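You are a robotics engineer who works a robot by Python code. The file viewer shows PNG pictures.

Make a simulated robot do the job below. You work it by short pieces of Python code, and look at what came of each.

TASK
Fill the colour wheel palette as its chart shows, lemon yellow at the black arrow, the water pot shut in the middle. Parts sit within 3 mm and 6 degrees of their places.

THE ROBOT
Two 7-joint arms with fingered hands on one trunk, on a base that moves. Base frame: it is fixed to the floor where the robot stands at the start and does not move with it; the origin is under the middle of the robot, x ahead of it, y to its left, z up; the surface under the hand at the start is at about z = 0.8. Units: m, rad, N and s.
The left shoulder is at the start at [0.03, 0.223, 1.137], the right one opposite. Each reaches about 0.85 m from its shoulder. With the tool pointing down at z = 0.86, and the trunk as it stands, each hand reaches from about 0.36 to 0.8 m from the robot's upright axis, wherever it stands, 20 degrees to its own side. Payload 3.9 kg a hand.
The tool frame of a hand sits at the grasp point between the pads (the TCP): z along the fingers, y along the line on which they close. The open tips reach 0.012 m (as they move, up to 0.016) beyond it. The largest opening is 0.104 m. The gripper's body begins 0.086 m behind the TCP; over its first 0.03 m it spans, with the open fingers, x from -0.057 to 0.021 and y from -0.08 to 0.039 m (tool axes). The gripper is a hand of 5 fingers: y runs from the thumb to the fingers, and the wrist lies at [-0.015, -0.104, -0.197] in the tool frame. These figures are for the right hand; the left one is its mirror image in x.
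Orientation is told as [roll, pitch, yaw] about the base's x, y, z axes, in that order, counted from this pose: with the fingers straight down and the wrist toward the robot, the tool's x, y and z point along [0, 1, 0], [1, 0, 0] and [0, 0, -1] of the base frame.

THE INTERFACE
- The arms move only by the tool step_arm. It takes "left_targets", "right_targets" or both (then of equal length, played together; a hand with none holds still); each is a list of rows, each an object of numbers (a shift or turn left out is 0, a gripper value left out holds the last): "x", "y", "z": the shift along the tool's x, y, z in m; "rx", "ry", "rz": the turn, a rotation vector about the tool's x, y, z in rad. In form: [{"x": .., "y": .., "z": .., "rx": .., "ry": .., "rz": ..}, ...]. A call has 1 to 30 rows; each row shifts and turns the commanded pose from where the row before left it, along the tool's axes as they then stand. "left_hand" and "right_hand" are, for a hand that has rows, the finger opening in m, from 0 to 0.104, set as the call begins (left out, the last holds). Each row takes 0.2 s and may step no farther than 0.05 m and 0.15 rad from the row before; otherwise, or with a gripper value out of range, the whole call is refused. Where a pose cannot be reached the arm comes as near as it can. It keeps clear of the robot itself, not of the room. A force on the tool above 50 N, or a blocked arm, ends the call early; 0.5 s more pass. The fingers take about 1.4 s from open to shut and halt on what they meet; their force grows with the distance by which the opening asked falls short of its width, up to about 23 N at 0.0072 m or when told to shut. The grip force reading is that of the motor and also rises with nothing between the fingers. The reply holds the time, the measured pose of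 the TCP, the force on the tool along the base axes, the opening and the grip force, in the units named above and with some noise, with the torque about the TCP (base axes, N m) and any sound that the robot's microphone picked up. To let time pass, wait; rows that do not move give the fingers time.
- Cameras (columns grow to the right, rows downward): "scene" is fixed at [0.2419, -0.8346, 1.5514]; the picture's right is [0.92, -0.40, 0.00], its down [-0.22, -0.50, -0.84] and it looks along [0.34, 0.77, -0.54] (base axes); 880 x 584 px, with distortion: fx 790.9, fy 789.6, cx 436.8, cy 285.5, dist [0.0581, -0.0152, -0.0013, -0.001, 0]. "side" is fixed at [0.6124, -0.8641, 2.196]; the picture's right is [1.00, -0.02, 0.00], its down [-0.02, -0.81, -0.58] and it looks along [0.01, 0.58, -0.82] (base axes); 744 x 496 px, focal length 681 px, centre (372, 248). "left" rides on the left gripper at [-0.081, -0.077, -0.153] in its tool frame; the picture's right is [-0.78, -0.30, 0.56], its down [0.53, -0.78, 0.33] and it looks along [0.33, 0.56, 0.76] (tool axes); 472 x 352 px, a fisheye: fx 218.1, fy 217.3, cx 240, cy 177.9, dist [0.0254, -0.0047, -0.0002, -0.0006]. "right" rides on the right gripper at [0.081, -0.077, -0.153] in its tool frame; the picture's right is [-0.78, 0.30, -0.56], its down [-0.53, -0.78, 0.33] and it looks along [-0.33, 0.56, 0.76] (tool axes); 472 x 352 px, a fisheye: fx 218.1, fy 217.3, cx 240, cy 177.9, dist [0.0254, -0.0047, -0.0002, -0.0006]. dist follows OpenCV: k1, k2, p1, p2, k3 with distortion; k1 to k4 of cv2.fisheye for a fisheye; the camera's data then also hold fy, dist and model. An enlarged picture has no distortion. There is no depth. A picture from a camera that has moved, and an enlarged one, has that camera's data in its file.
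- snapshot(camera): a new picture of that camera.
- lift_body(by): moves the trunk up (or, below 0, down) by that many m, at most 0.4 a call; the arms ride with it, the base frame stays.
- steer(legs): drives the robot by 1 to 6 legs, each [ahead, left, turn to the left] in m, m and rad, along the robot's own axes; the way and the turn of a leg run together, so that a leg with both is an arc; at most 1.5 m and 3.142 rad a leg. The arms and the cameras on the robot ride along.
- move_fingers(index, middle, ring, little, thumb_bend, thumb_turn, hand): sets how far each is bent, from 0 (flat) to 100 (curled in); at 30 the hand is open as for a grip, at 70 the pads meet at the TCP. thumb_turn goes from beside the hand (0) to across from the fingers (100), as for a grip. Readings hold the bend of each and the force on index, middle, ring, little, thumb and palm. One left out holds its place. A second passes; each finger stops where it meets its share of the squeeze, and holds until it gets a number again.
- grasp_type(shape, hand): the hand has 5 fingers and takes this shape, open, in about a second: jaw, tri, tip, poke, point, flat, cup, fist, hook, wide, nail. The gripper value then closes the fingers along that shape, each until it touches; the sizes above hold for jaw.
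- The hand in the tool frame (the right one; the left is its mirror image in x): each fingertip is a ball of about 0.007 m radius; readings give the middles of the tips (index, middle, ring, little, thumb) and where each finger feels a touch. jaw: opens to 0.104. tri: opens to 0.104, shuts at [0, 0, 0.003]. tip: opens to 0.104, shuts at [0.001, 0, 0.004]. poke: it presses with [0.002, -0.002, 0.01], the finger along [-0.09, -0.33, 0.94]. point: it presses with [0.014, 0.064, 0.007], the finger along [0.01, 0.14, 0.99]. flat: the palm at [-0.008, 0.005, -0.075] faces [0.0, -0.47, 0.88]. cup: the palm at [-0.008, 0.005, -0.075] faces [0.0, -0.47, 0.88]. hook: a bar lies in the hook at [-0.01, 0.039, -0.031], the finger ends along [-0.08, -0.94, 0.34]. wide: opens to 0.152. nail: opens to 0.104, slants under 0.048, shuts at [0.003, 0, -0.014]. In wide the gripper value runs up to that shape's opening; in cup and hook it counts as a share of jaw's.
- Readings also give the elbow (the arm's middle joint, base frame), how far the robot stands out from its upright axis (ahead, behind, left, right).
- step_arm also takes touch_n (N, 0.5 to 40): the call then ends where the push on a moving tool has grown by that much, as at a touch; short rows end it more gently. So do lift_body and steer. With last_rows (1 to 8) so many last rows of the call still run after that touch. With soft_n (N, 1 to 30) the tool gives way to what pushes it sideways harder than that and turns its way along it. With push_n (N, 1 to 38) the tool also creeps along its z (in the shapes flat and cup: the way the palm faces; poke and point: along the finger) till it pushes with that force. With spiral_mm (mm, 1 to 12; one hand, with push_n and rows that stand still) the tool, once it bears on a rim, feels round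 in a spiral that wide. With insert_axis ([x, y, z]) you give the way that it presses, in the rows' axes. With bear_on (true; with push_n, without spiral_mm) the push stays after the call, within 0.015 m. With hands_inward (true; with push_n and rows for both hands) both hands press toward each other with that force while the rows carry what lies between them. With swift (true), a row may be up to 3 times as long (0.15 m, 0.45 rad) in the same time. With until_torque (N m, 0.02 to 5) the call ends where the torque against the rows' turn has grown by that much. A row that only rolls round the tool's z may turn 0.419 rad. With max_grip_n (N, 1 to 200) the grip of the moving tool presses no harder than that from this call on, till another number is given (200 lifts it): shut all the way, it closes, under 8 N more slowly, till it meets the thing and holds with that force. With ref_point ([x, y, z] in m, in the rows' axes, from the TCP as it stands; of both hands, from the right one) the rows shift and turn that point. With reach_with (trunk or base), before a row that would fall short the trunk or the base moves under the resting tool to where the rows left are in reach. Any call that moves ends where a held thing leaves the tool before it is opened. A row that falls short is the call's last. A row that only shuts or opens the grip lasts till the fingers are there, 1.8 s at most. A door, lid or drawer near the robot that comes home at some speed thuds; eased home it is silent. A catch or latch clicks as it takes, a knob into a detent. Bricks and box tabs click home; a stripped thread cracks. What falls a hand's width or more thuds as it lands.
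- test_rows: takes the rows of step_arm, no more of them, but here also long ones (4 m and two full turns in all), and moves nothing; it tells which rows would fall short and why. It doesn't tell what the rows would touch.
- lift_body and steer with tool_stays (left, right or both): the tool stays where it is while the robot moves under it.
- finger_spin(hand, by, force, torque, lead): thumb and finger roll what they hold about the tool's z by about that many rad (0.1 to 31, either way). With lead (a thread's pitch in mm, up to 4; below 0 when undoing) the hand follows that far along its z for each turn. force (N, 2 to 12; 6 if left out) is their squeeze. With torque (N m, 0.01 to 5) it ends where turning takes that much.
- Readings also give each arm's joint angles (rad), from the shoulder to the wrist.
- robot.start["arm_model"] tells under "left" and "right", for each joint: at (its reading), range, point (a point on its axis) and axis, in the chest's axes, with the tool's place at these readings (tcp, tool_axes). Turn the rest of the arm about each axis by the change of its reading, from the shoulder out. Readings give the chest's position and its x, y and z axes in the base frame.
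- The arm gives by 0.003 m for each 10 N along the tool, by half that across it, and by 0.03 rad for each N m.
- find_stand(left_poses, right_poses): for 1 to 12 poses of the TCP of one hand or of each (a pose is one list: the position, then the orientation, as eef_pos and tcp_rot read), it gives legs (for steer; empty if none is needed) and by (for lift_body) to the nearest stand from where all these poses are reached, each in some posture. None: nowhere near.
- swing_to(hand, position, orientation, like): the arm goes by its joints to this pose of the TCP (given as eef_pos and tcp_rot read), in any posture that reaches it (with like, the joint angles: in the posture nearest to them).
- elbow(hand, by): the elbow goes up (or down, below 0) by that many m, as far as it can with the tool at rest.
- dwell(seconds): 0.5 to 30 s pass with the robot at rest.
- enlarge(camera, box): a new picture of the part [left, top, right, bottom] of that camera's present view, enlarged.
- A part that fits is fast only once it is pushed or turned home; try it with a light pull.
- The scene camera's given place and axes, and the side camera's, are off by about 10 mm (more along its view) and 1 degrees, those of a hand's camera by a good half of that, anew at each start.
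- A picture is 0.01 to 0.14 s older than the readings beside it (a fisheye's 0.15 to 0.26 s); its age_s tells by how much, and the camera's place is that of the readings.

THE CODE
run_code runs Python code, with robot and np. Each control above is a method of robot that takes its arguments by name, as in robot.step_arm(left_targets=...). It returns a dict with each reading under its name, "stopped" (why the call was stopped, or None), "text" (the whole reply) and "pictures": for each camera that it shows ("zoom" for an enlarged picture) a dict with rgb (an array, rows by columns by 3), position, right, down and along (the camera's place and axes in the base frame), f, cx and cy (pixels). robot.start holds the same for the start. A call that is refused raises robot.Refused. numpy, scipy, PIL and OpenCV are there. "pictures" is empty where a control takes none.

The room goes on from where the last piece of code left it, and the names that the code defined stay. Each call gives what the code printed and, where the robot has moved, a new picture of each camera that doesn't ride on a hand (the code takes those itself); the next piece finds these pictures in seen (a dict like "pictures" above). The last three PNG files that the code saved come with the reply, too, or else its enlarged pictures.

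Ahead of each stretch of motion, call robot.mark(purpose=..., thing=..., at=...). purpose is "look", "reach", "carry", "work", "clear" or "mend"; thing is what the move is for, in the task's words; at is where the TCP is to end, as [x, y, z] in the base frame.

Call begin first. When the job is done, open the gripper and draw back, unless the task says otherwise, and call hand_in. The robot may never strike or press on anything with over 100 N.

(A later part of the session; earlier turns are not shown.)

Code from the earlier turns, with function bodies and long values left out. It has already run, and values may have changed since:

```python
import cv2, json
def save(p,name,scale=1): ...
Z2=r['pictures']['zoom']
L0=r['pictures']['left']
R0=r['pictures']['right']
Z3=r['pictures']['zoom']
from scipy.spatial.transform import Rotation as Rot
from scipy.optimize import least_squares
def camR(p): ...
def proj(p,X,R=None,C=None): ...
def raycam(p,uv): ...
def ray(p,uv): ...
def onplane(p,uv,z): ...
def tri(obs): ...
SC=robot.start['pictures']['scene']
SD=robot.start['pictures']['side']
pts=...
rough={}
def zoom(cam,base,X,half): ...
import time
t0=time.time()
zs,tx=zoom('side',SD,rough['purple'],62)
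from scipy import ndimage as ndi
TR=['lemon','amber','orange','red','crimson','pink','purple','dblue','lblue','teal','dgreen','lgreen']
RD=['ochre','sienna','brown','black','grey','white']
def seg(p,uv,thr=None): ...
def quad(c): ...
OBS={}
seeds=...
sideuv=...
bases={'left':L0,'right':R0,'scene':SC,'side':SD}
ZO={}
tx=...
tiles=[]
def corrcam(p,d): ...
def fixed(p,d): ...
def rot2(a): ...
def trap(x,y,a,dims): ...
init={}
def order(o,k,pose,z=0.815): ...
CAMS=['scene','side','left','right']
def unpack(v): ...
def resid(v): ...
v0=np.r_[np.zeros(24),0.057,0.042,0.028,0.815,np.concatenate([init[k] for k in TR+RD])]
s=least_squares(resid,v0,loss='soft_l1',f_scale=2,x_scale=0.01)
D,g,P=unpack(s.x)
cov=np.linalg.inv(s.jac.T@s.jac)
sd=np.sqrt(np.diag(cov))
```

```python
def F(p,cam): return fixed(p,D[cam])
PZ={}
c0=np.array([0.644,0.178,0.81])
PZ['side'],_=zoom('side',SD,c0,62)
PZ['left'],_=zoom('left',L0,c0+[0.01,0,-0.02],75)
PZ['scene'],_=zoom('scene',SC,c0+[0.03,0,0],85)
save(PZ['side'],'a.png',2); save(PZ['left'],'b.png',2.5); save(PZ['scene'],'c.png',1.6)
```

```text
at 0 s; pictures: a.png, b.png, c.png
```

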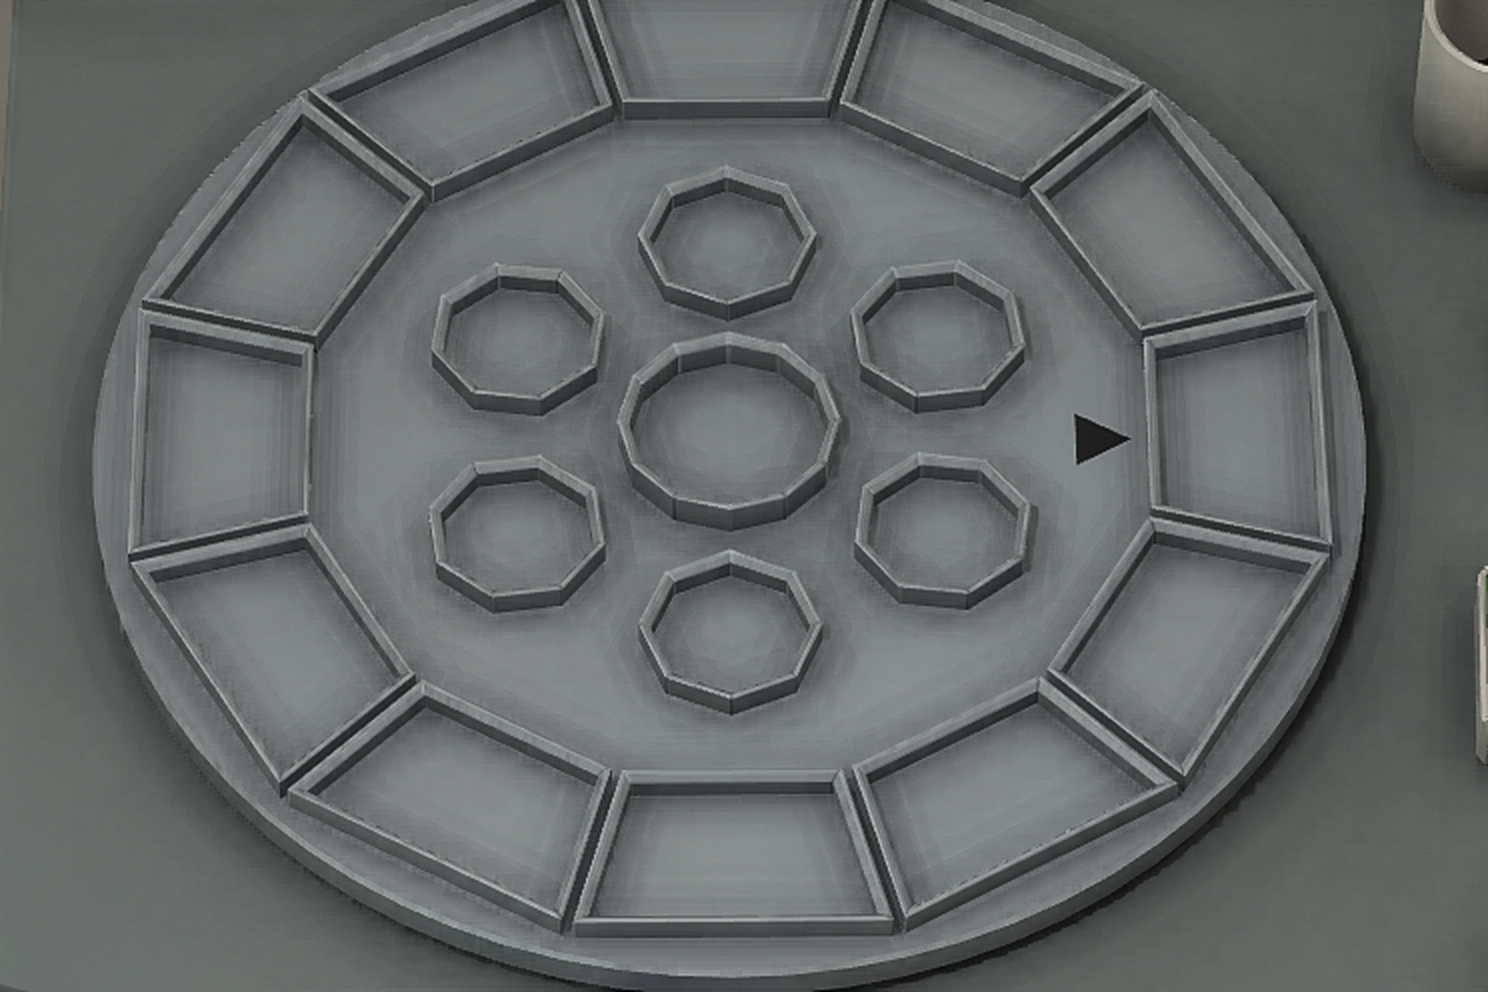

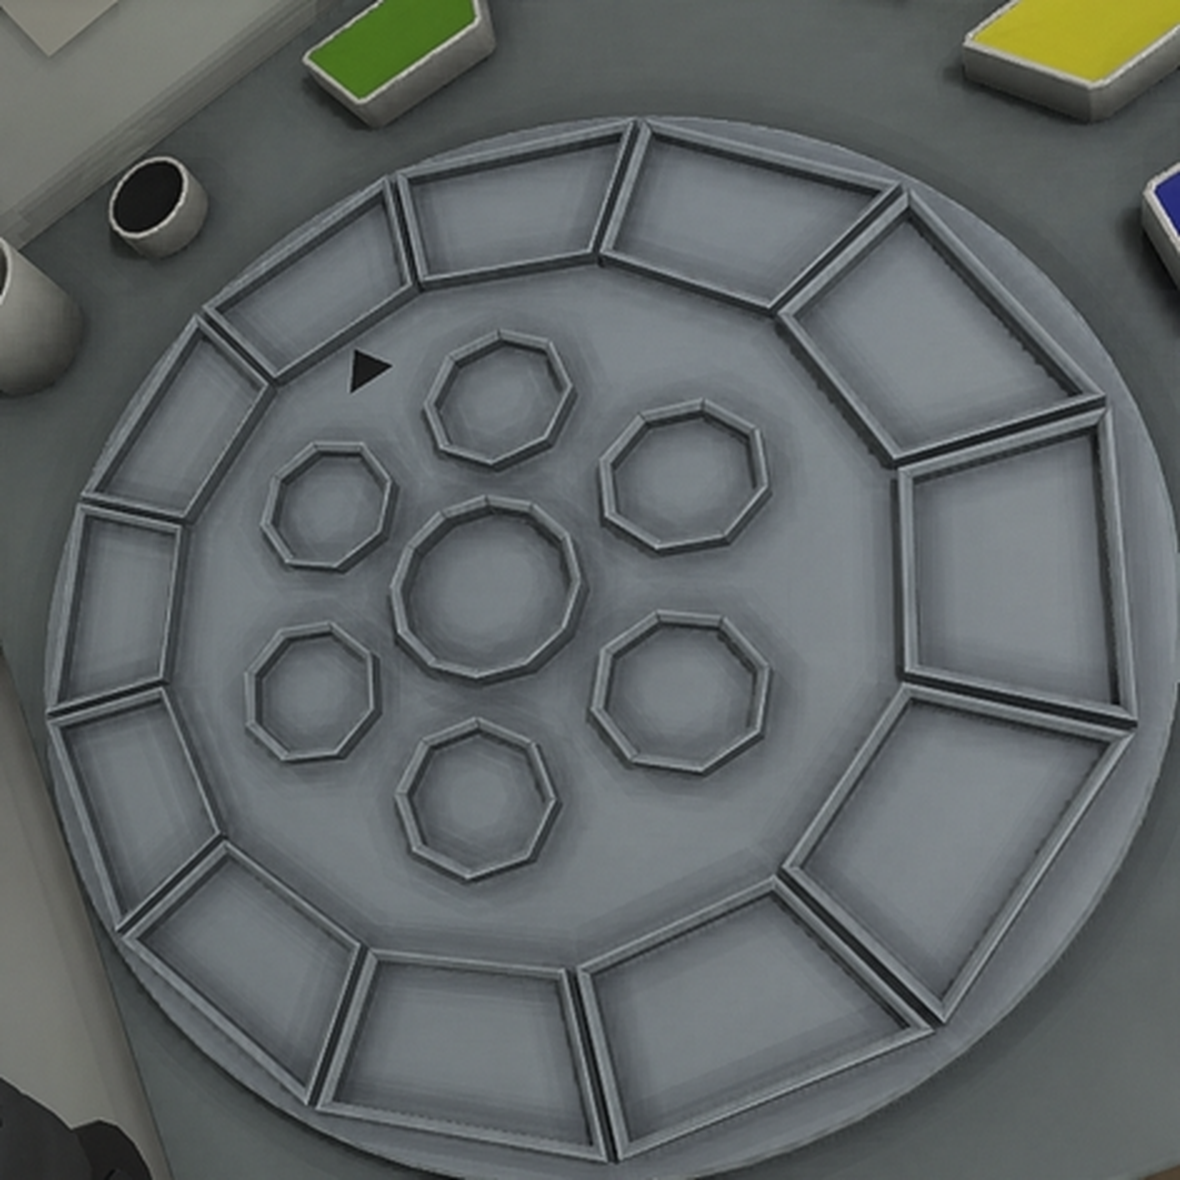

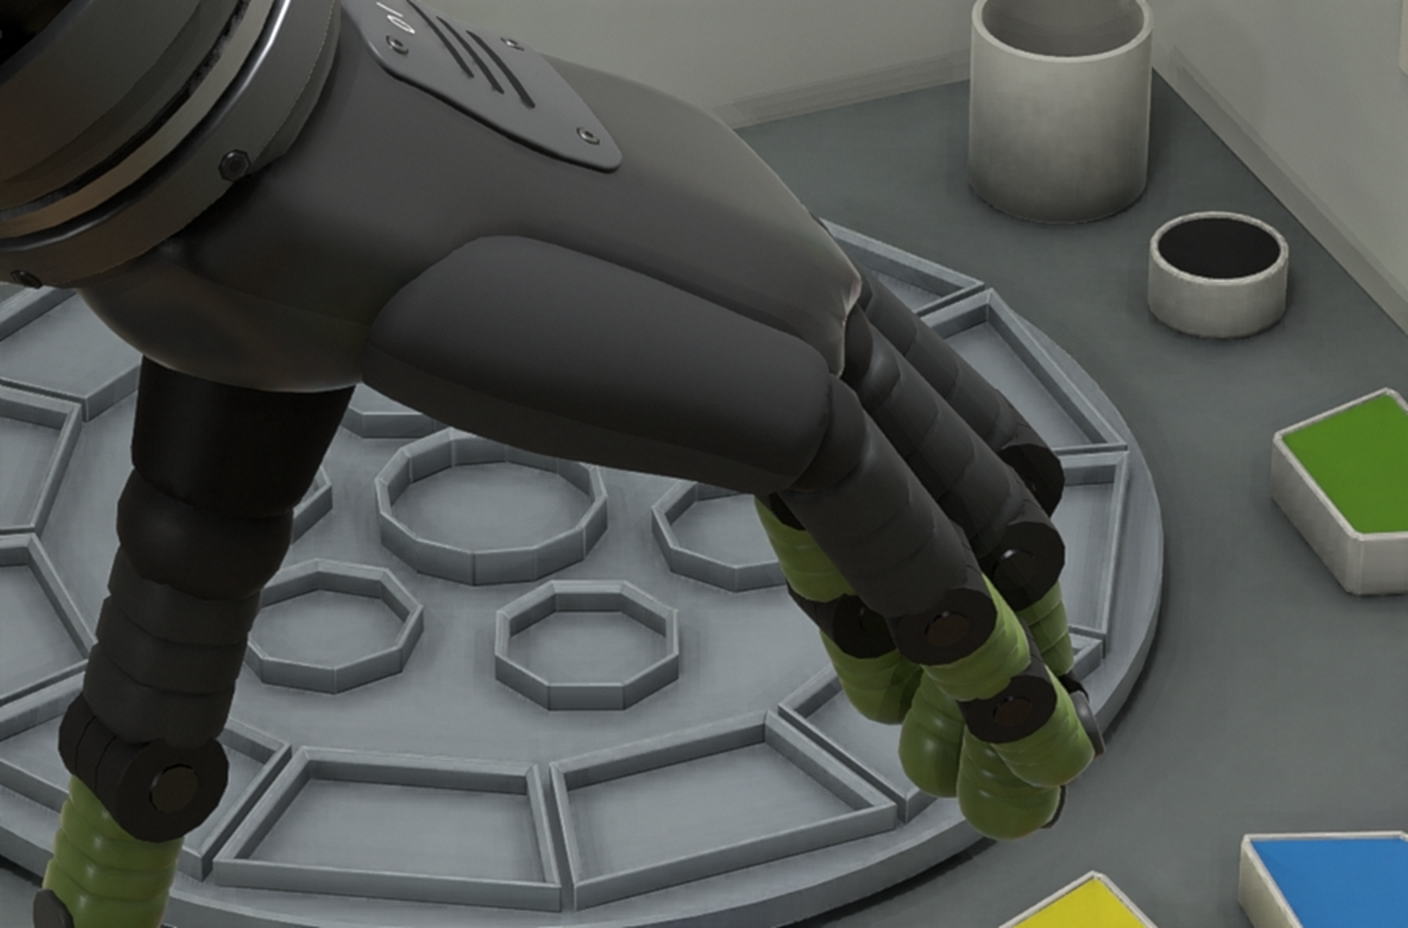

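```python
# per well angle: inner(+t), inner(-t), outer(+t), outer(-t)
cs={'side':(2,{0:[(1143,338),(1151,514),(1317,302),(1331,543)],-30:[(1153,518),(1048,672),(1330,550),(1184,783)],-60:[(1040,677),(853,767),(1178,787),(903,922)],
-90:[(843,770),(620,771),(893,922),(575,924)],-120:[(611,770),(421,682),(566,924),(288,793)],-150:[(414,678),(310,524),(282,785),(130,561)],180:[(308,516),(313,345),(131,553),(142,308)],
150:[(317,338),(425,195),(143,302),(303,93)],120:[(432,190),(613,108),(309,90),None],90:[(622,103),(831,101),None,None],60:[(841,104),(1024,184),None,(1143,83)],30:[(1031,189),(1141,333),(1152,89),(1315,296)]}),
'left':(2.5,{0:[(276,377),(415,285),(203,311),(389,177)],-30:[(421,282),(597,254),(397,174),(636,121)],-60:[(604,254),(773,310),(645,122),(901,186)],-90:[(780,316),(895,460),(909,192),(1104,400)],
-120:[(899,468),(905,675),(1109,411),(1136,720)],-150:[(905,684),(782,868),(1135,733),(945,1021)],180:[(777,877),(581,971),(933,1030),(620,1160)],150:[(572,971),(368,950),(608,1160),(318,1108)],
120:[(360,946),(226,843),(310,1102),(124,935)],90:[(221,837),(164,690),(120,928),(49,716)],60:[(164,682),(180,523),(49,710),(80,504)],30:[(183,516),(271,383),(83,497),(199,317)]}),
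'scene':(1.6,{-90:[(541,764),(298,746),(560,888),(216,862)],-60:[(773,711),(552,764),(896,806),(572,888)],-30:[None,(780,708),(1102,640),(906,800)],0:[None,None,(1128,452),(1103,634)],30:[None,None,(992,289),(1127,448)]})}
def wellc(pp,a):
    x,y,yaw,z,ri,ro,hi,ho=pp; Pq=np.array([[ri,hi],[ri,-hi],[ro,ho],[ro,-ho]])@rot2(yaw+np.radians(a)).T+[x,y]; return np.c_[Pq,np.full(4,z)]
def palres(pp,D):
    r=[]
    for cam,(sc,W) in cs.items():
        R,C=corrcam(PZ[cam],D[cam]); s_=np.linalg.norm(C-[pp[0],pp[1],pp[3]])/PZ[cam]['f']/0.0005
        for a,l in W.items():
            u=proj(PZ[cam],wellc(pp,a),R,C)
            for i in range(4):
                if l[i] is not None: r.append((u[i]-np.array(l[i])/sc)*s_)
    return np.concatenate(r)
def res2(v): return np.r_[resid(v[:-8]),palres(v[-8:],unpack(v[:-8])[0])]
s2=least_squares(res2,np.r_[s.x,0.644,0.178,0,0.815,0.09,0.125,0.022,0.032],loss='soft_l1',f_scale=2,x_scale=0.01)
D,g,P=unpack(s2.x[:-8]); pal=s2.x[-8:]; print(g,pal,np.degrees(pal[2]),np.sqrt(np.mean(palres(pal,D)**2)))
for c in CAMS: print(c,D[c])
zp,_=zoom('scene',SC,[0.81,0.235,0.83],73); save(zp,'a.png',1.5)
zl,_=zoom('scene',SC,[0.546,-0.13,0.81],73); save(zl,'b.png',1.5)
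zq,_=zoom('side',SD,[0.79,0.21,0.83],62); save(zq,'c.png',1.5)
```

```text
[0.0003 0.0002 0.0001 1.1641] [ 0.4397 -0.1015 -0.0665  1.1641  0.0004  0.0006  0.0001  0.0002] -3.812407007968802 0.12271114953193864
scene [-0.1134 -0.0806  0.8342 -0.0008 -0.0001 -0.0003]
side [-0.1909 -0.0202  1.2715 -0.0001  0.0004  0.    ]
left [ 0.1941 -0.0998 -0.1176 -0.0001 -0.0001  0.0001]
right [-0.0027 -0.0044  0.0233 -0.0001  0.      0.0001]
at 0 s; pictures: a.png, b.png, c.png
```

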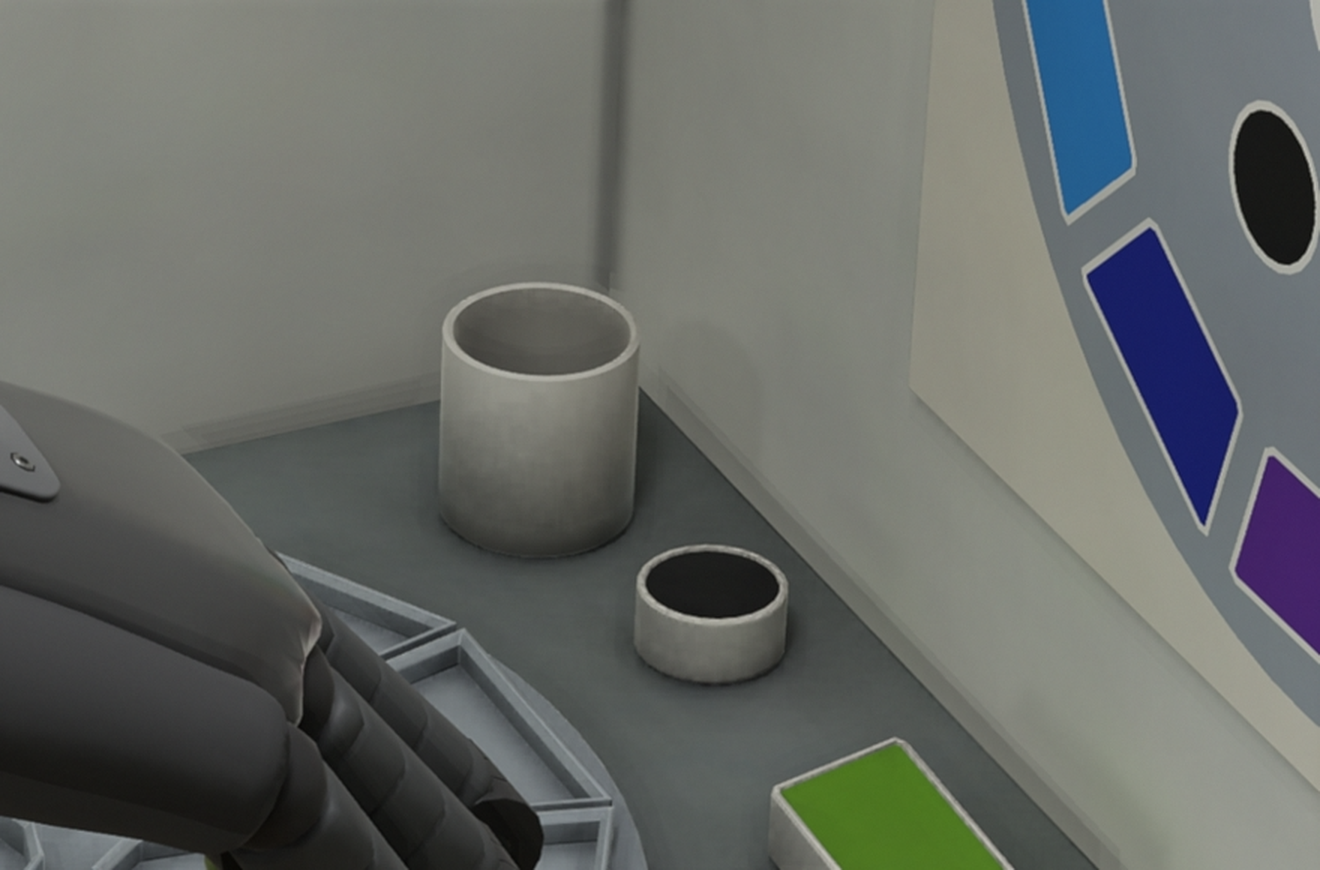

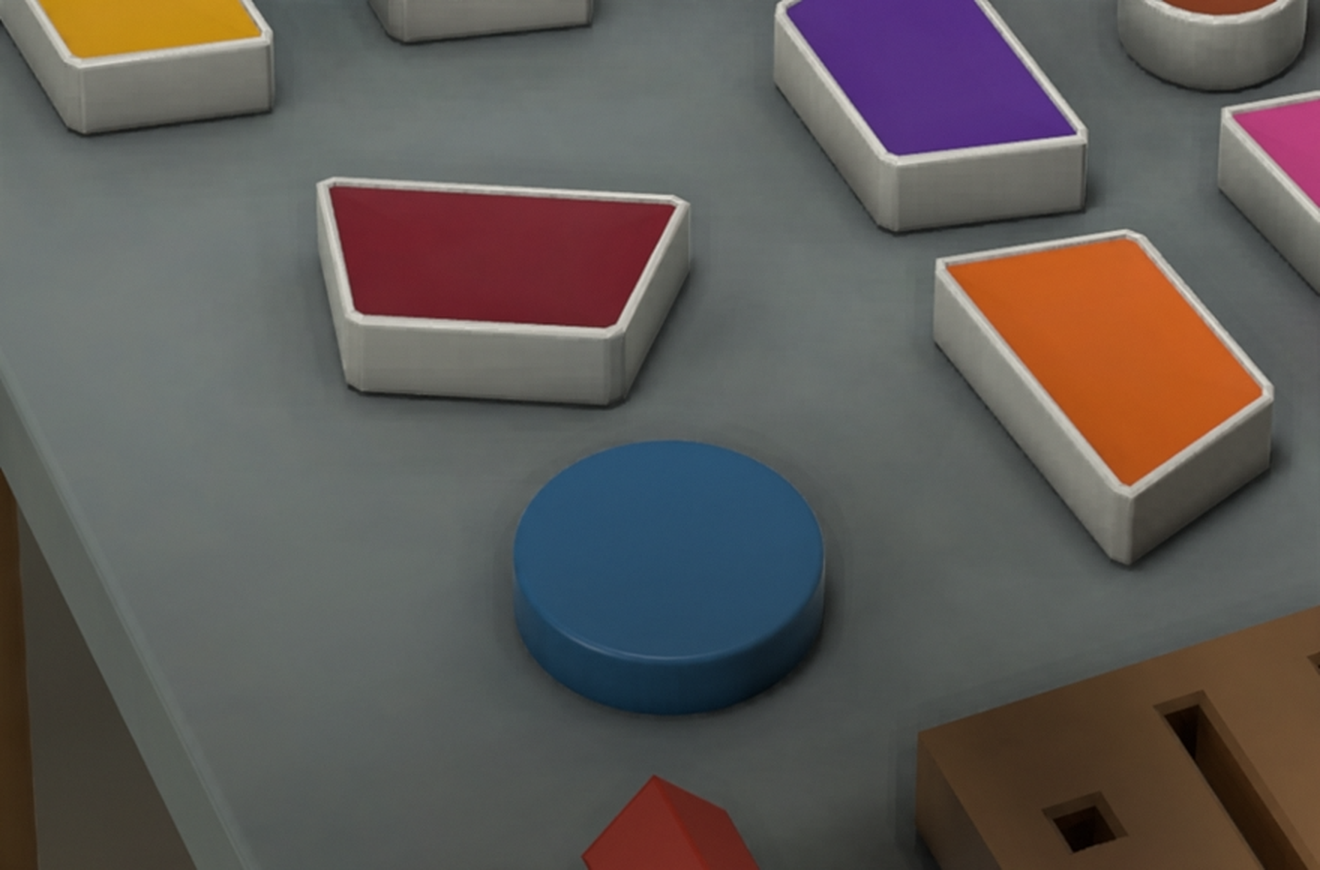

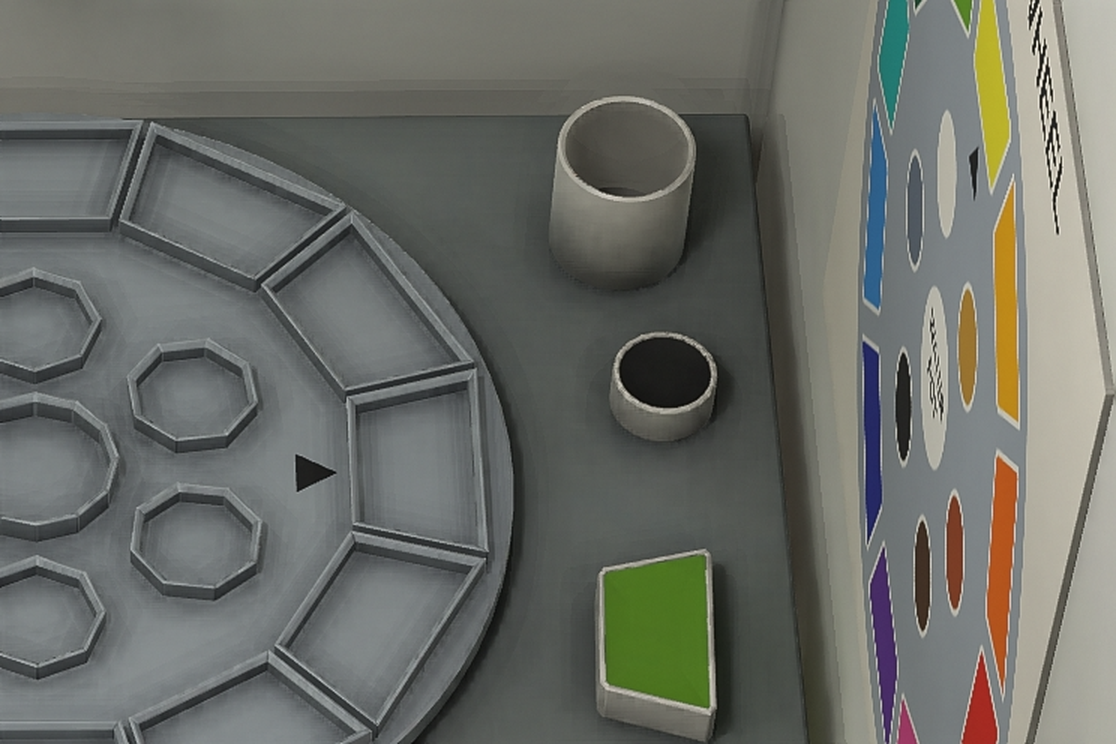

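```python
def resid(v):
    D,g,P=unpack(v); r=[]
    for (cam,k),o in OBS.items():
        R,C=corrcam(o['p'],D[cam]); dist=np.linalg.norm(o['p']['position']-rough[k]); s=dist/o['p']['f']/0.0003
        if k in TR: X=np.c_[trap(*P[k],g[:3]),np.full(4,g[3])]; r.append((proj(o['p'],X,R,C)-o['qo']).ravel()*s)
        else: r.append((proj(o['p'],[*P[k][:2],g[3]],R,C)[0]-o['e'][0])*s)
    for c in CAMS:
        sp,sr=(0.008,0.012) if c in('scene','side') else (0.004,0.007)
        r.append(D[c]/np.array([sp,sp,sp*1.5,sr,sr,sr]))
    r.append([P[k][2] for k in RD])
    return np.concatenate(r)
def palres(pp,D):
    r=[]
    for cam,(sc,W) in cs.items():
        R,C=corrcam(PZ[cam],D[cam]); s_=np.linalg.norm(PZ[cam]['position']-c0)/PZ[cam]['f']/0.0005
        for a,l in W.items():
            u=proj(PZ[cam],wellc(pp,a),R,C)
            for i in range(4):
                if l[i] is not None: r.append((u[i]-np.array(l[i])/sc)*s_)
    return np.concatenate(r)
s2=least_squares(res2,np.r_[s.x,0.644,0.178,0,0.815,0.09,0.125,0.022,0.032],x_scale=0.01)
D,g,P=unpack(s2.x[:-8]); pal=s2.x[-8:]; print(g,pal,np.degrees(pal[2]),np.sqrt(np.mean(palres(pal,D)**2)))
for c in CAMS: print(c,D[c])
for k in TR+RD: print(k,P[k][:2],np.degrees(P[k][2]).round(1))
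def height(p,top,bot,ztop):
    X=onplane(p,top,ztop)[0]; f=lambda h: proj(p,X-[0,0,h[0]])[0]-bot
    return least_squares(f,[0.01]).x[0]
q=F(zl,'scene')
print('pan h',height(q,np.array([612,335])/1.5,np.array([610,405])/1.5,g[3]),height(q,np.array([1129,493])/1.5,np.array([1127,563])/1.5,g[3]),height(q,np.array([893,161])/1.5,np.array([894,232])/1.5,g[3]))
print('crimson outer',onplane(q,np.array([[316,178],[692,198],[617,336],[350,319]])/1.5,g[3]))
print('lid',onplane(q,np.array([[514,549],[824,549],[669,440],[669,659]])/1.5,g[3]-0.002),height(q,np.array([669,659])/1.5,np.array([669,714])/1.5,g[3]-0.002))
q=F(zp,'scene'); q2=F(zq,'side')
X=tri([(q,np.array([541,331])/1.5),(q2,np.array([627,149])/1.5)]); print('pot top',X,onplane(q,np.array([[442,331],[640,331]])/1.5,X[2]),onplane(q2,np.array([[557,149],[696,149]])/1.5,X[2]),height(q,np.array([541,380])/1.5,np.array([538,556])/1.5,X[2]))
print('black',onplane(q,np.array([[636,584],[789,584]])/1.5,g[3]),height(q,np.array([712,623])/1.5,np.array([710,683])/1.5,g[3]))
print('table corner',onplane(q2,np.array([[748,114],[805,740],[200,117]])/1.5,g[3]-0.013))
print('chart corner',tri([(q,np.array([910,388])/1.5),(F(L0,'left'),np.array([481,212])/2)]), tri([(F(SC,'scene'),(611,349)),(F(L0,'left'),np.array([696,63])/2),(F(R0,'right'),np.array([435,166])/2)]))
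print('room corner line', ray(q,np.array([[606,280],[618,5]])/1.5), q['position'])
```

```text
[0.0523 0.0377 0.0276 0.824 ] [ 0.6312  0.1716 -0.0728  0.8211  0.0853  0.1222  0.0227  0.0319] -4.173041547060915 22.638728083039478
scene [-0.0037  0.0465  0.0209 -0.0472 -0.0123 -0.0114]
side [ 0.0296 -0.0212  0.0076  0.0194  0.023  -0.0153]
left [ 0.0008  0.0008 -0.0055 -0.0053 -0.0234 -0.0017]
right [ 0.0034 -0.0004 -0.0162  0.0105  0.0095  0.0029]
lemon [ 0.6781 -0.0131] 4.4
amber [ 0.5147 -0.0032] 1.2
orange [ 0.6174 -0.145 ] -176.7
red [ 0.7756 -0.1873] 80.7
crimson [ 0.5416 -0.0906] 60.9
pink [ 0.6723 -0.1323] -174.9
purple [ 0.6189 -0.0757] 0.5
dblue [ 0.6209 -0.006 ] -179.9
lblue [ 0.731  -0.0156] 172.7
teal [ 0.5688 -0.0043] -0.8
dgreen [ 0.7827 -0.1166] 150.9
lgreen [0.8025 0.1097] -4.1
ochre [ 0.7939 -0.0071] -0.0
sienna [ 0.6707 -0.0744] -0.0
brown [ 0.7268 -0.0772] 0.0
black [0.8127 0.1986] 0.0
grey [ 0.7799 -0.0549] -0.0
white [0.7986 0.0383] -0.0
pan h 0.01303331515879818 0.012850454161471155 0.013440903883703248
crimson outer [[ 0.5277 -0.0645  0.824 ]
 [ 0.5761 -0.0919  0.824 ]
 [ 0.5536 -0.1153  0.824 ]
 [ 0.5203 -0.0958  0.824 ]]
lid [[ 0.5234 -0.1477  0.822 ]
 [ 0.5622 -0.1657  0.822 ]
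 [ 0.5521 -0.1364  0.822 ]
 [ 0.5338 -0.1765  0.822 ]] 0.009980695319792466
pot top [0.7998 0.2386 0.8717] [[0.782  0.2485 0.8717]
 [0.8166 0.2323 0.8717]] [[0.7812 0.2382 0.8717]
 [0.8199 0.2365 0.8717]] 0.03836852716374273
black [[0.8103 0.219  0.824 ]
 [0.8372 0.2065 0.824 ]] 0.013364645897707549
table corner [[0.8443 0.2982 0.811 ]
 [0.8398 0.0776 0.811 ]
 [0.6838 0.3045 0.811 ]]
chart corner [0.8535 0.1971 0.8624] [ 0.8486 -0.0958  0.8586]
room corner line [[ 0.4206  0.7865 -0.4522]
 [ 0.4291  0.801  -0.4175]] [ 0.2354 -0.84    1.501 ]
at 0 s; pictures: none, as the robot has not moved
```

```python
cs['scene']=(1.6,{a-30:l for a,l in cs['scene'][1].items()})
s2=least_squares(res2,np.r_[s.x,0.644,0.178,0,0.815,0.09,0.125,0.022,0.032],x_scale=0.01)
D,g,P=unpack(s2.x[:-8]); pal=s2.x[-8:]; print(g,pal,np.degrees(pal[2]),np.sqrt(np.mean(palres(pal,D)**2)))
for c in CAMS: print(c,D[c])
for k in TR+RD: print(k,P[k][:2],np.degrees(P[k][2]).round(1))
q=F(zl,'scene')
print('pan h',height(q,np.array([612,335])/1.5,np.array([610,405])/1.5,g[3]),height(q,np.array([1129,493])/1.5,np.array([1127,563])/1.5,g[3]),height(q,np.array([893,161])/1.5,np.array([894,232])/1.5,g[3]))
print('crimson outer',onplane(q,np.array([[316,178],[692,198],[617,336],[350,319]])/1.5,g[3]))
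print('lid',onplane(q,np.array([[514,549],[824,549],[669,440],[669,659]])/1.5,g[3]-0.002),height(q,np.array([669,659])/1.5,np.array([669,714])/1.5,g[3]-0.002))
q=F(zp,'scene'); q2=F(zq,'side')
X=tri([(q,np.array([541,331])/1.5),(q2,np.array([627,149])/1.5)]); print('pot top',X,onplane(q,np.array([[442,331],[640,331]])/1.5,X[2]),onplane(q2,np.array([[557,149],[696,149]])/1.5,X[2]),height(q,np.array([541,380])/1.5,np.array([538,556])/1.5,X[2]))
print('black',onplane(q,np.array([[636,584],[789,584]])/1.5,g[3]),height(q,np.array([712,623])/1.5,np.array([710,683])/1.5,g[3]))
print('table corner',onplane(q2,np.array([[748,114],[805,740],[200,117]])/1.5,g[3]-0.013))
print('chart corner',tri([(q,np.array([910,388])/1.5),(F(L0,'left'),np.array([481,212])/2)]), tri([(F(SC,'scene'),(611,349)),(F(L0,'left'),np.array([696,63])/2),(F(R0,'right'),np.array([435,166])/2)]))
print('room corner line', ray(q,np.array([[606,280],[618,5]])/1.5), q['position'])
def ortho(p,x0,x1,y0,y1,z,res=0.00025):
    xs=np.arange(x0,x1,res); ys=np.arange(y1,y0,-res); XX,YY=np.meshgrid(xs,ys)
    uv=proj(p,np.c_[XX.ravel(),YY.ravel(),np.full(XX.size,z)])-0.5
    return cv2.remap(p['rgb'],uv[:,0].reshape(XX.shape).astype(np.float32),uv[:,1].reshape(XX.shape).astype(np.float32),cv2.INTER_CUBIC)
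save(ortho(F(PZ['left'],'left'),pal[0]-.14,pal[0]+.14,pal[1]-.14,pal[1]+.14,pal[3]),'a.png')
save(ortho(F(PZ['side'],'side'),pal[0]-.14,pal[0]+.14,pal[1]-.14,pal[1]+.14,pal[3]),'b.png')
```

```text
[0.0527 0.0379 0.0279 0.8139] [ 0.6446  0.1778 -0.0205  0.8167  0.0893  0.1264  0.0229  0.0327] -1.1764318070516275 0.8664717158957566
scene [-0.0014  0.0006  0.0018 -0.0052 -0.0129 -0.0008]
side [ 0.0077 -0.0005 -0.0065  0.0065  0.0031 -0.0037]
left [ 0.0044 -0.003  -0.002  -0.0012  0.0043 -0.0027]
right [-0.0047 -0.0013 -0.0074 -0.0033  0.0008  0.0018]
lemon [ 0.6893 -0.0084] 4.8
amber [0.5231 0.0005] 1.7
orange [ 0.6281 -0.1415] -176.3
red [ 0.7902 -0.1831] 81.0
crimson [ 0.5512 -0.0866] 61.5
pink [ 0.6843 -0.1282] -174.4
purple [ 0.6295 -0.0716] 0.9
dblue [ 0.631  -0.0017] -179.5
lblue [ 0.7434 -0.0106] 173.0
teal [ 0.5781 -0.0003] -0.4
dgreen [ 0.7971 -0.1123] 151.1
lgreen [0.8161 0.117 ] -3.7
ochre [ 0.8079 -0.0016] 0.0
sienna [ 0.6822 -0.0703] 0.0
brown [ 0.7395 -0.0728] 0.0
black [0.8263 0.2075] -0.0
grey [ 0.7938 -0.0501] -0.0
white [0.8125 0.0443] 0.0
pan h 0.0140504550669511 0.013895971704942407 0.01442081696398585
crimson outer [[ 0.5333 -0.0594  0.8139]
 [ 0.5839 -0.0868  0.8139]
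 [ 0.5612 -0.1099  0.8139]
 [ 0.5264 -0.0904  0.8139]]
lid [[ 0.5307 -0.1423  0.8119]
 [ 0.5714 -0.1604  0.8119]
 [ 0.5602 -0.1311  0.8119]
 [ 0.5422 -0.171   0.8119]] 0.010830883496705671
pot top [0.8181 0.2684 0.8414] [[0.7998 0.2766 0.8414]
 [0.8363 0.2605 0.8414]] [[0.7979 0.2689 0.8414]
 [0.8381 0.2677 0.8414]] 0.041057875906774705
black [[0.8125 0.2138 0.8139]
 [0.8402 0.2016 0.8139]] 0.013904851084189556
table corner [[0.8614 0.3146 0.8009]
 [0.8559 0.0874 0.8009]
 [0.6974 0.3182 0.8009]]
chart corner [0.8675 0.2056 0.8508] [ 0.8632 -0.0912  0.8503]
room corner line [[ 0.4127  0.7688 -0.4886]
 [ 0.4213  0.7848 -0.4546]] [ 0.2411 -0.833   1.5499]
at 0 s; pictures: a.png, b.png
```

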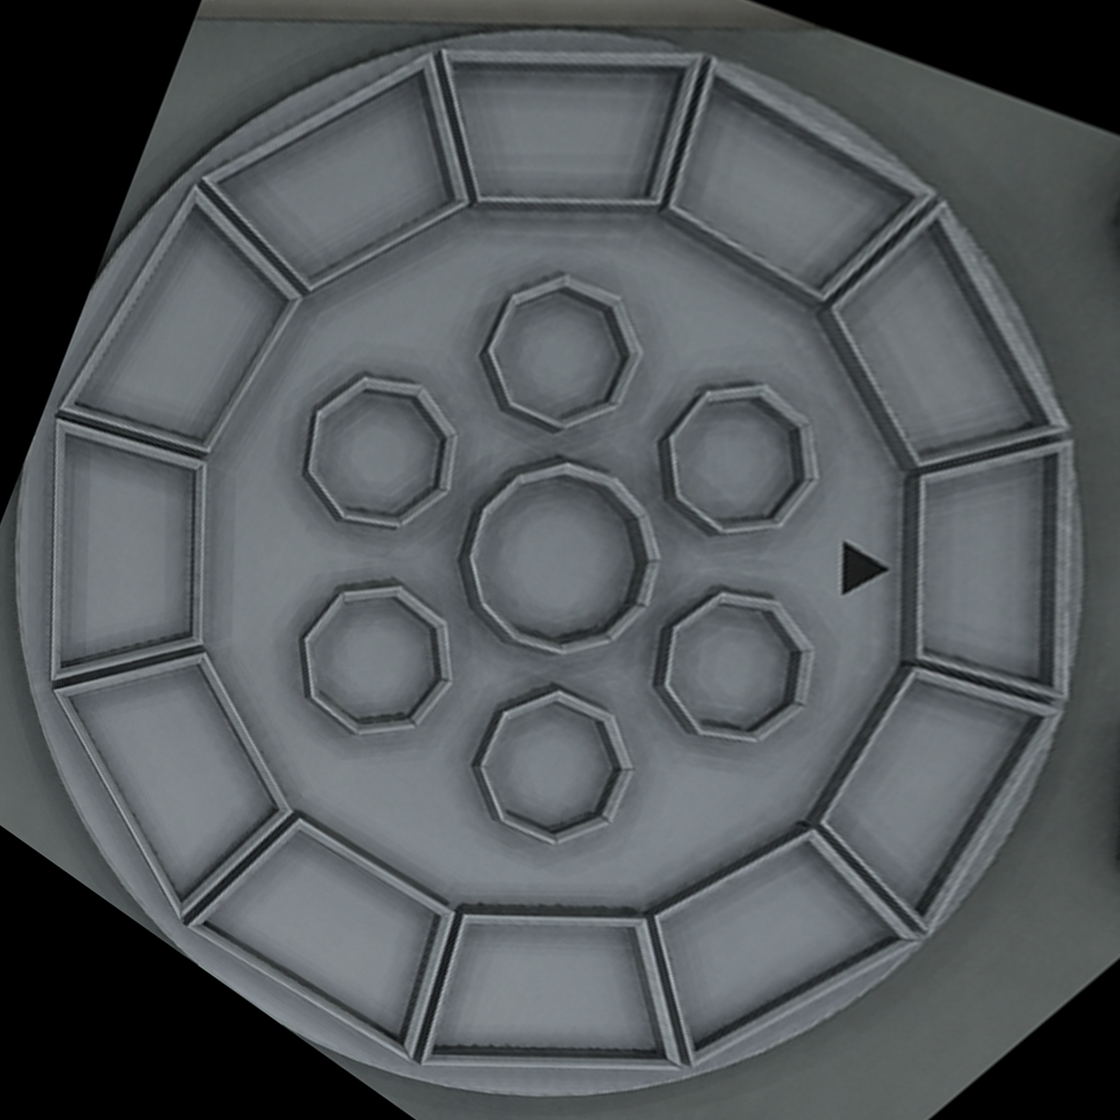

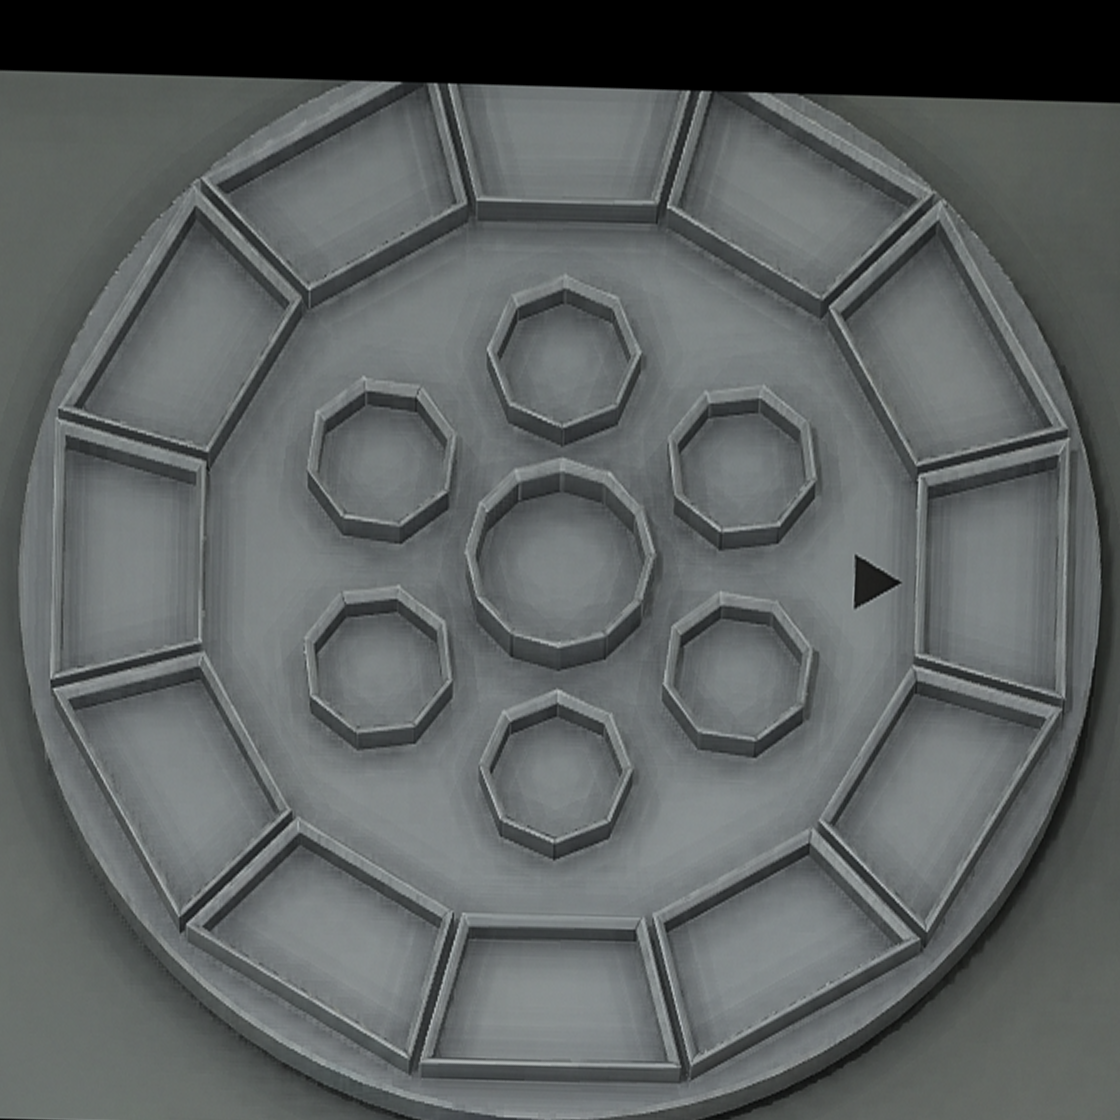

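```python
fS,fD,fL,fR=F(SC,'scene'),F(SD,'side'),F(L0,'left'),F(R0,'right')
print('poster TL',tri([(fS,(710,133)),(fR,np.array((817,56))/2),(fD,(481,268))]))
print('poster BL',tri([(fS,(622,372)),(fR,np.array((572,256))/2),(fD,(433,347))]))
print('ledge',tri([(fS,(609,367)),(fR,np.array((548,252))/2),(F(Z2,'side'),(551,383))]))
print('arrow',tri([(F(PZ['side'],'side'),np.array((1130,438))/2),(F(PZ['left'],'left'),np.array((352,349))/2.5)]))
print('board corners',onplane(F(Z3,'scene'),[(360,513),(699,405)],0.82), tri([(F(Z3,'scene'),(699,405)),(F(Z2,'side'),(499,471))]))
print('table near corner',onplane(fL,np.array([(538,604)])/2,0.8),onplane(fD,[(315,186),(297,490)],0.8))
r=robot.enlarge(camera='scene',box=[100,40,420,260]); za=r['pictures']['zoom']; save(za,'a.png',1.4)
r=robot.enlarge(camera='side',box=[60,80,420,320]); zb=r['pictures']['zoom']; save(zb,'b.png',1.8)
r=robot.enlarge(camera='side',box=[20,230,400,496]); zc=r['pictures']['zoom']; save(zc,'c.png',1.8)
```

```text
poster TL [ 0.8138 -0.2472  1.2472]
poster BL [ 0.7533 -0.2458  0.955 ]
ledge [ 0.7506 -0.2251  0.9446]
arrow [0.7303 0.1764 0.8121]
board corners [[ 0.5648 -0.2064  0.82  ]
 [ 0.7343 -0.2094  0.82  ]] [ 0.7348 -0.2083  0.819 ]
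table near corner [[0.4909 0.3247 0.8   ]] [[ 0.4906  0.3218  0.8   ]
 [ 0.4725 -0.4758  0.8   ]]
at 0 s; pictures: a.png, b.png, c.png
```

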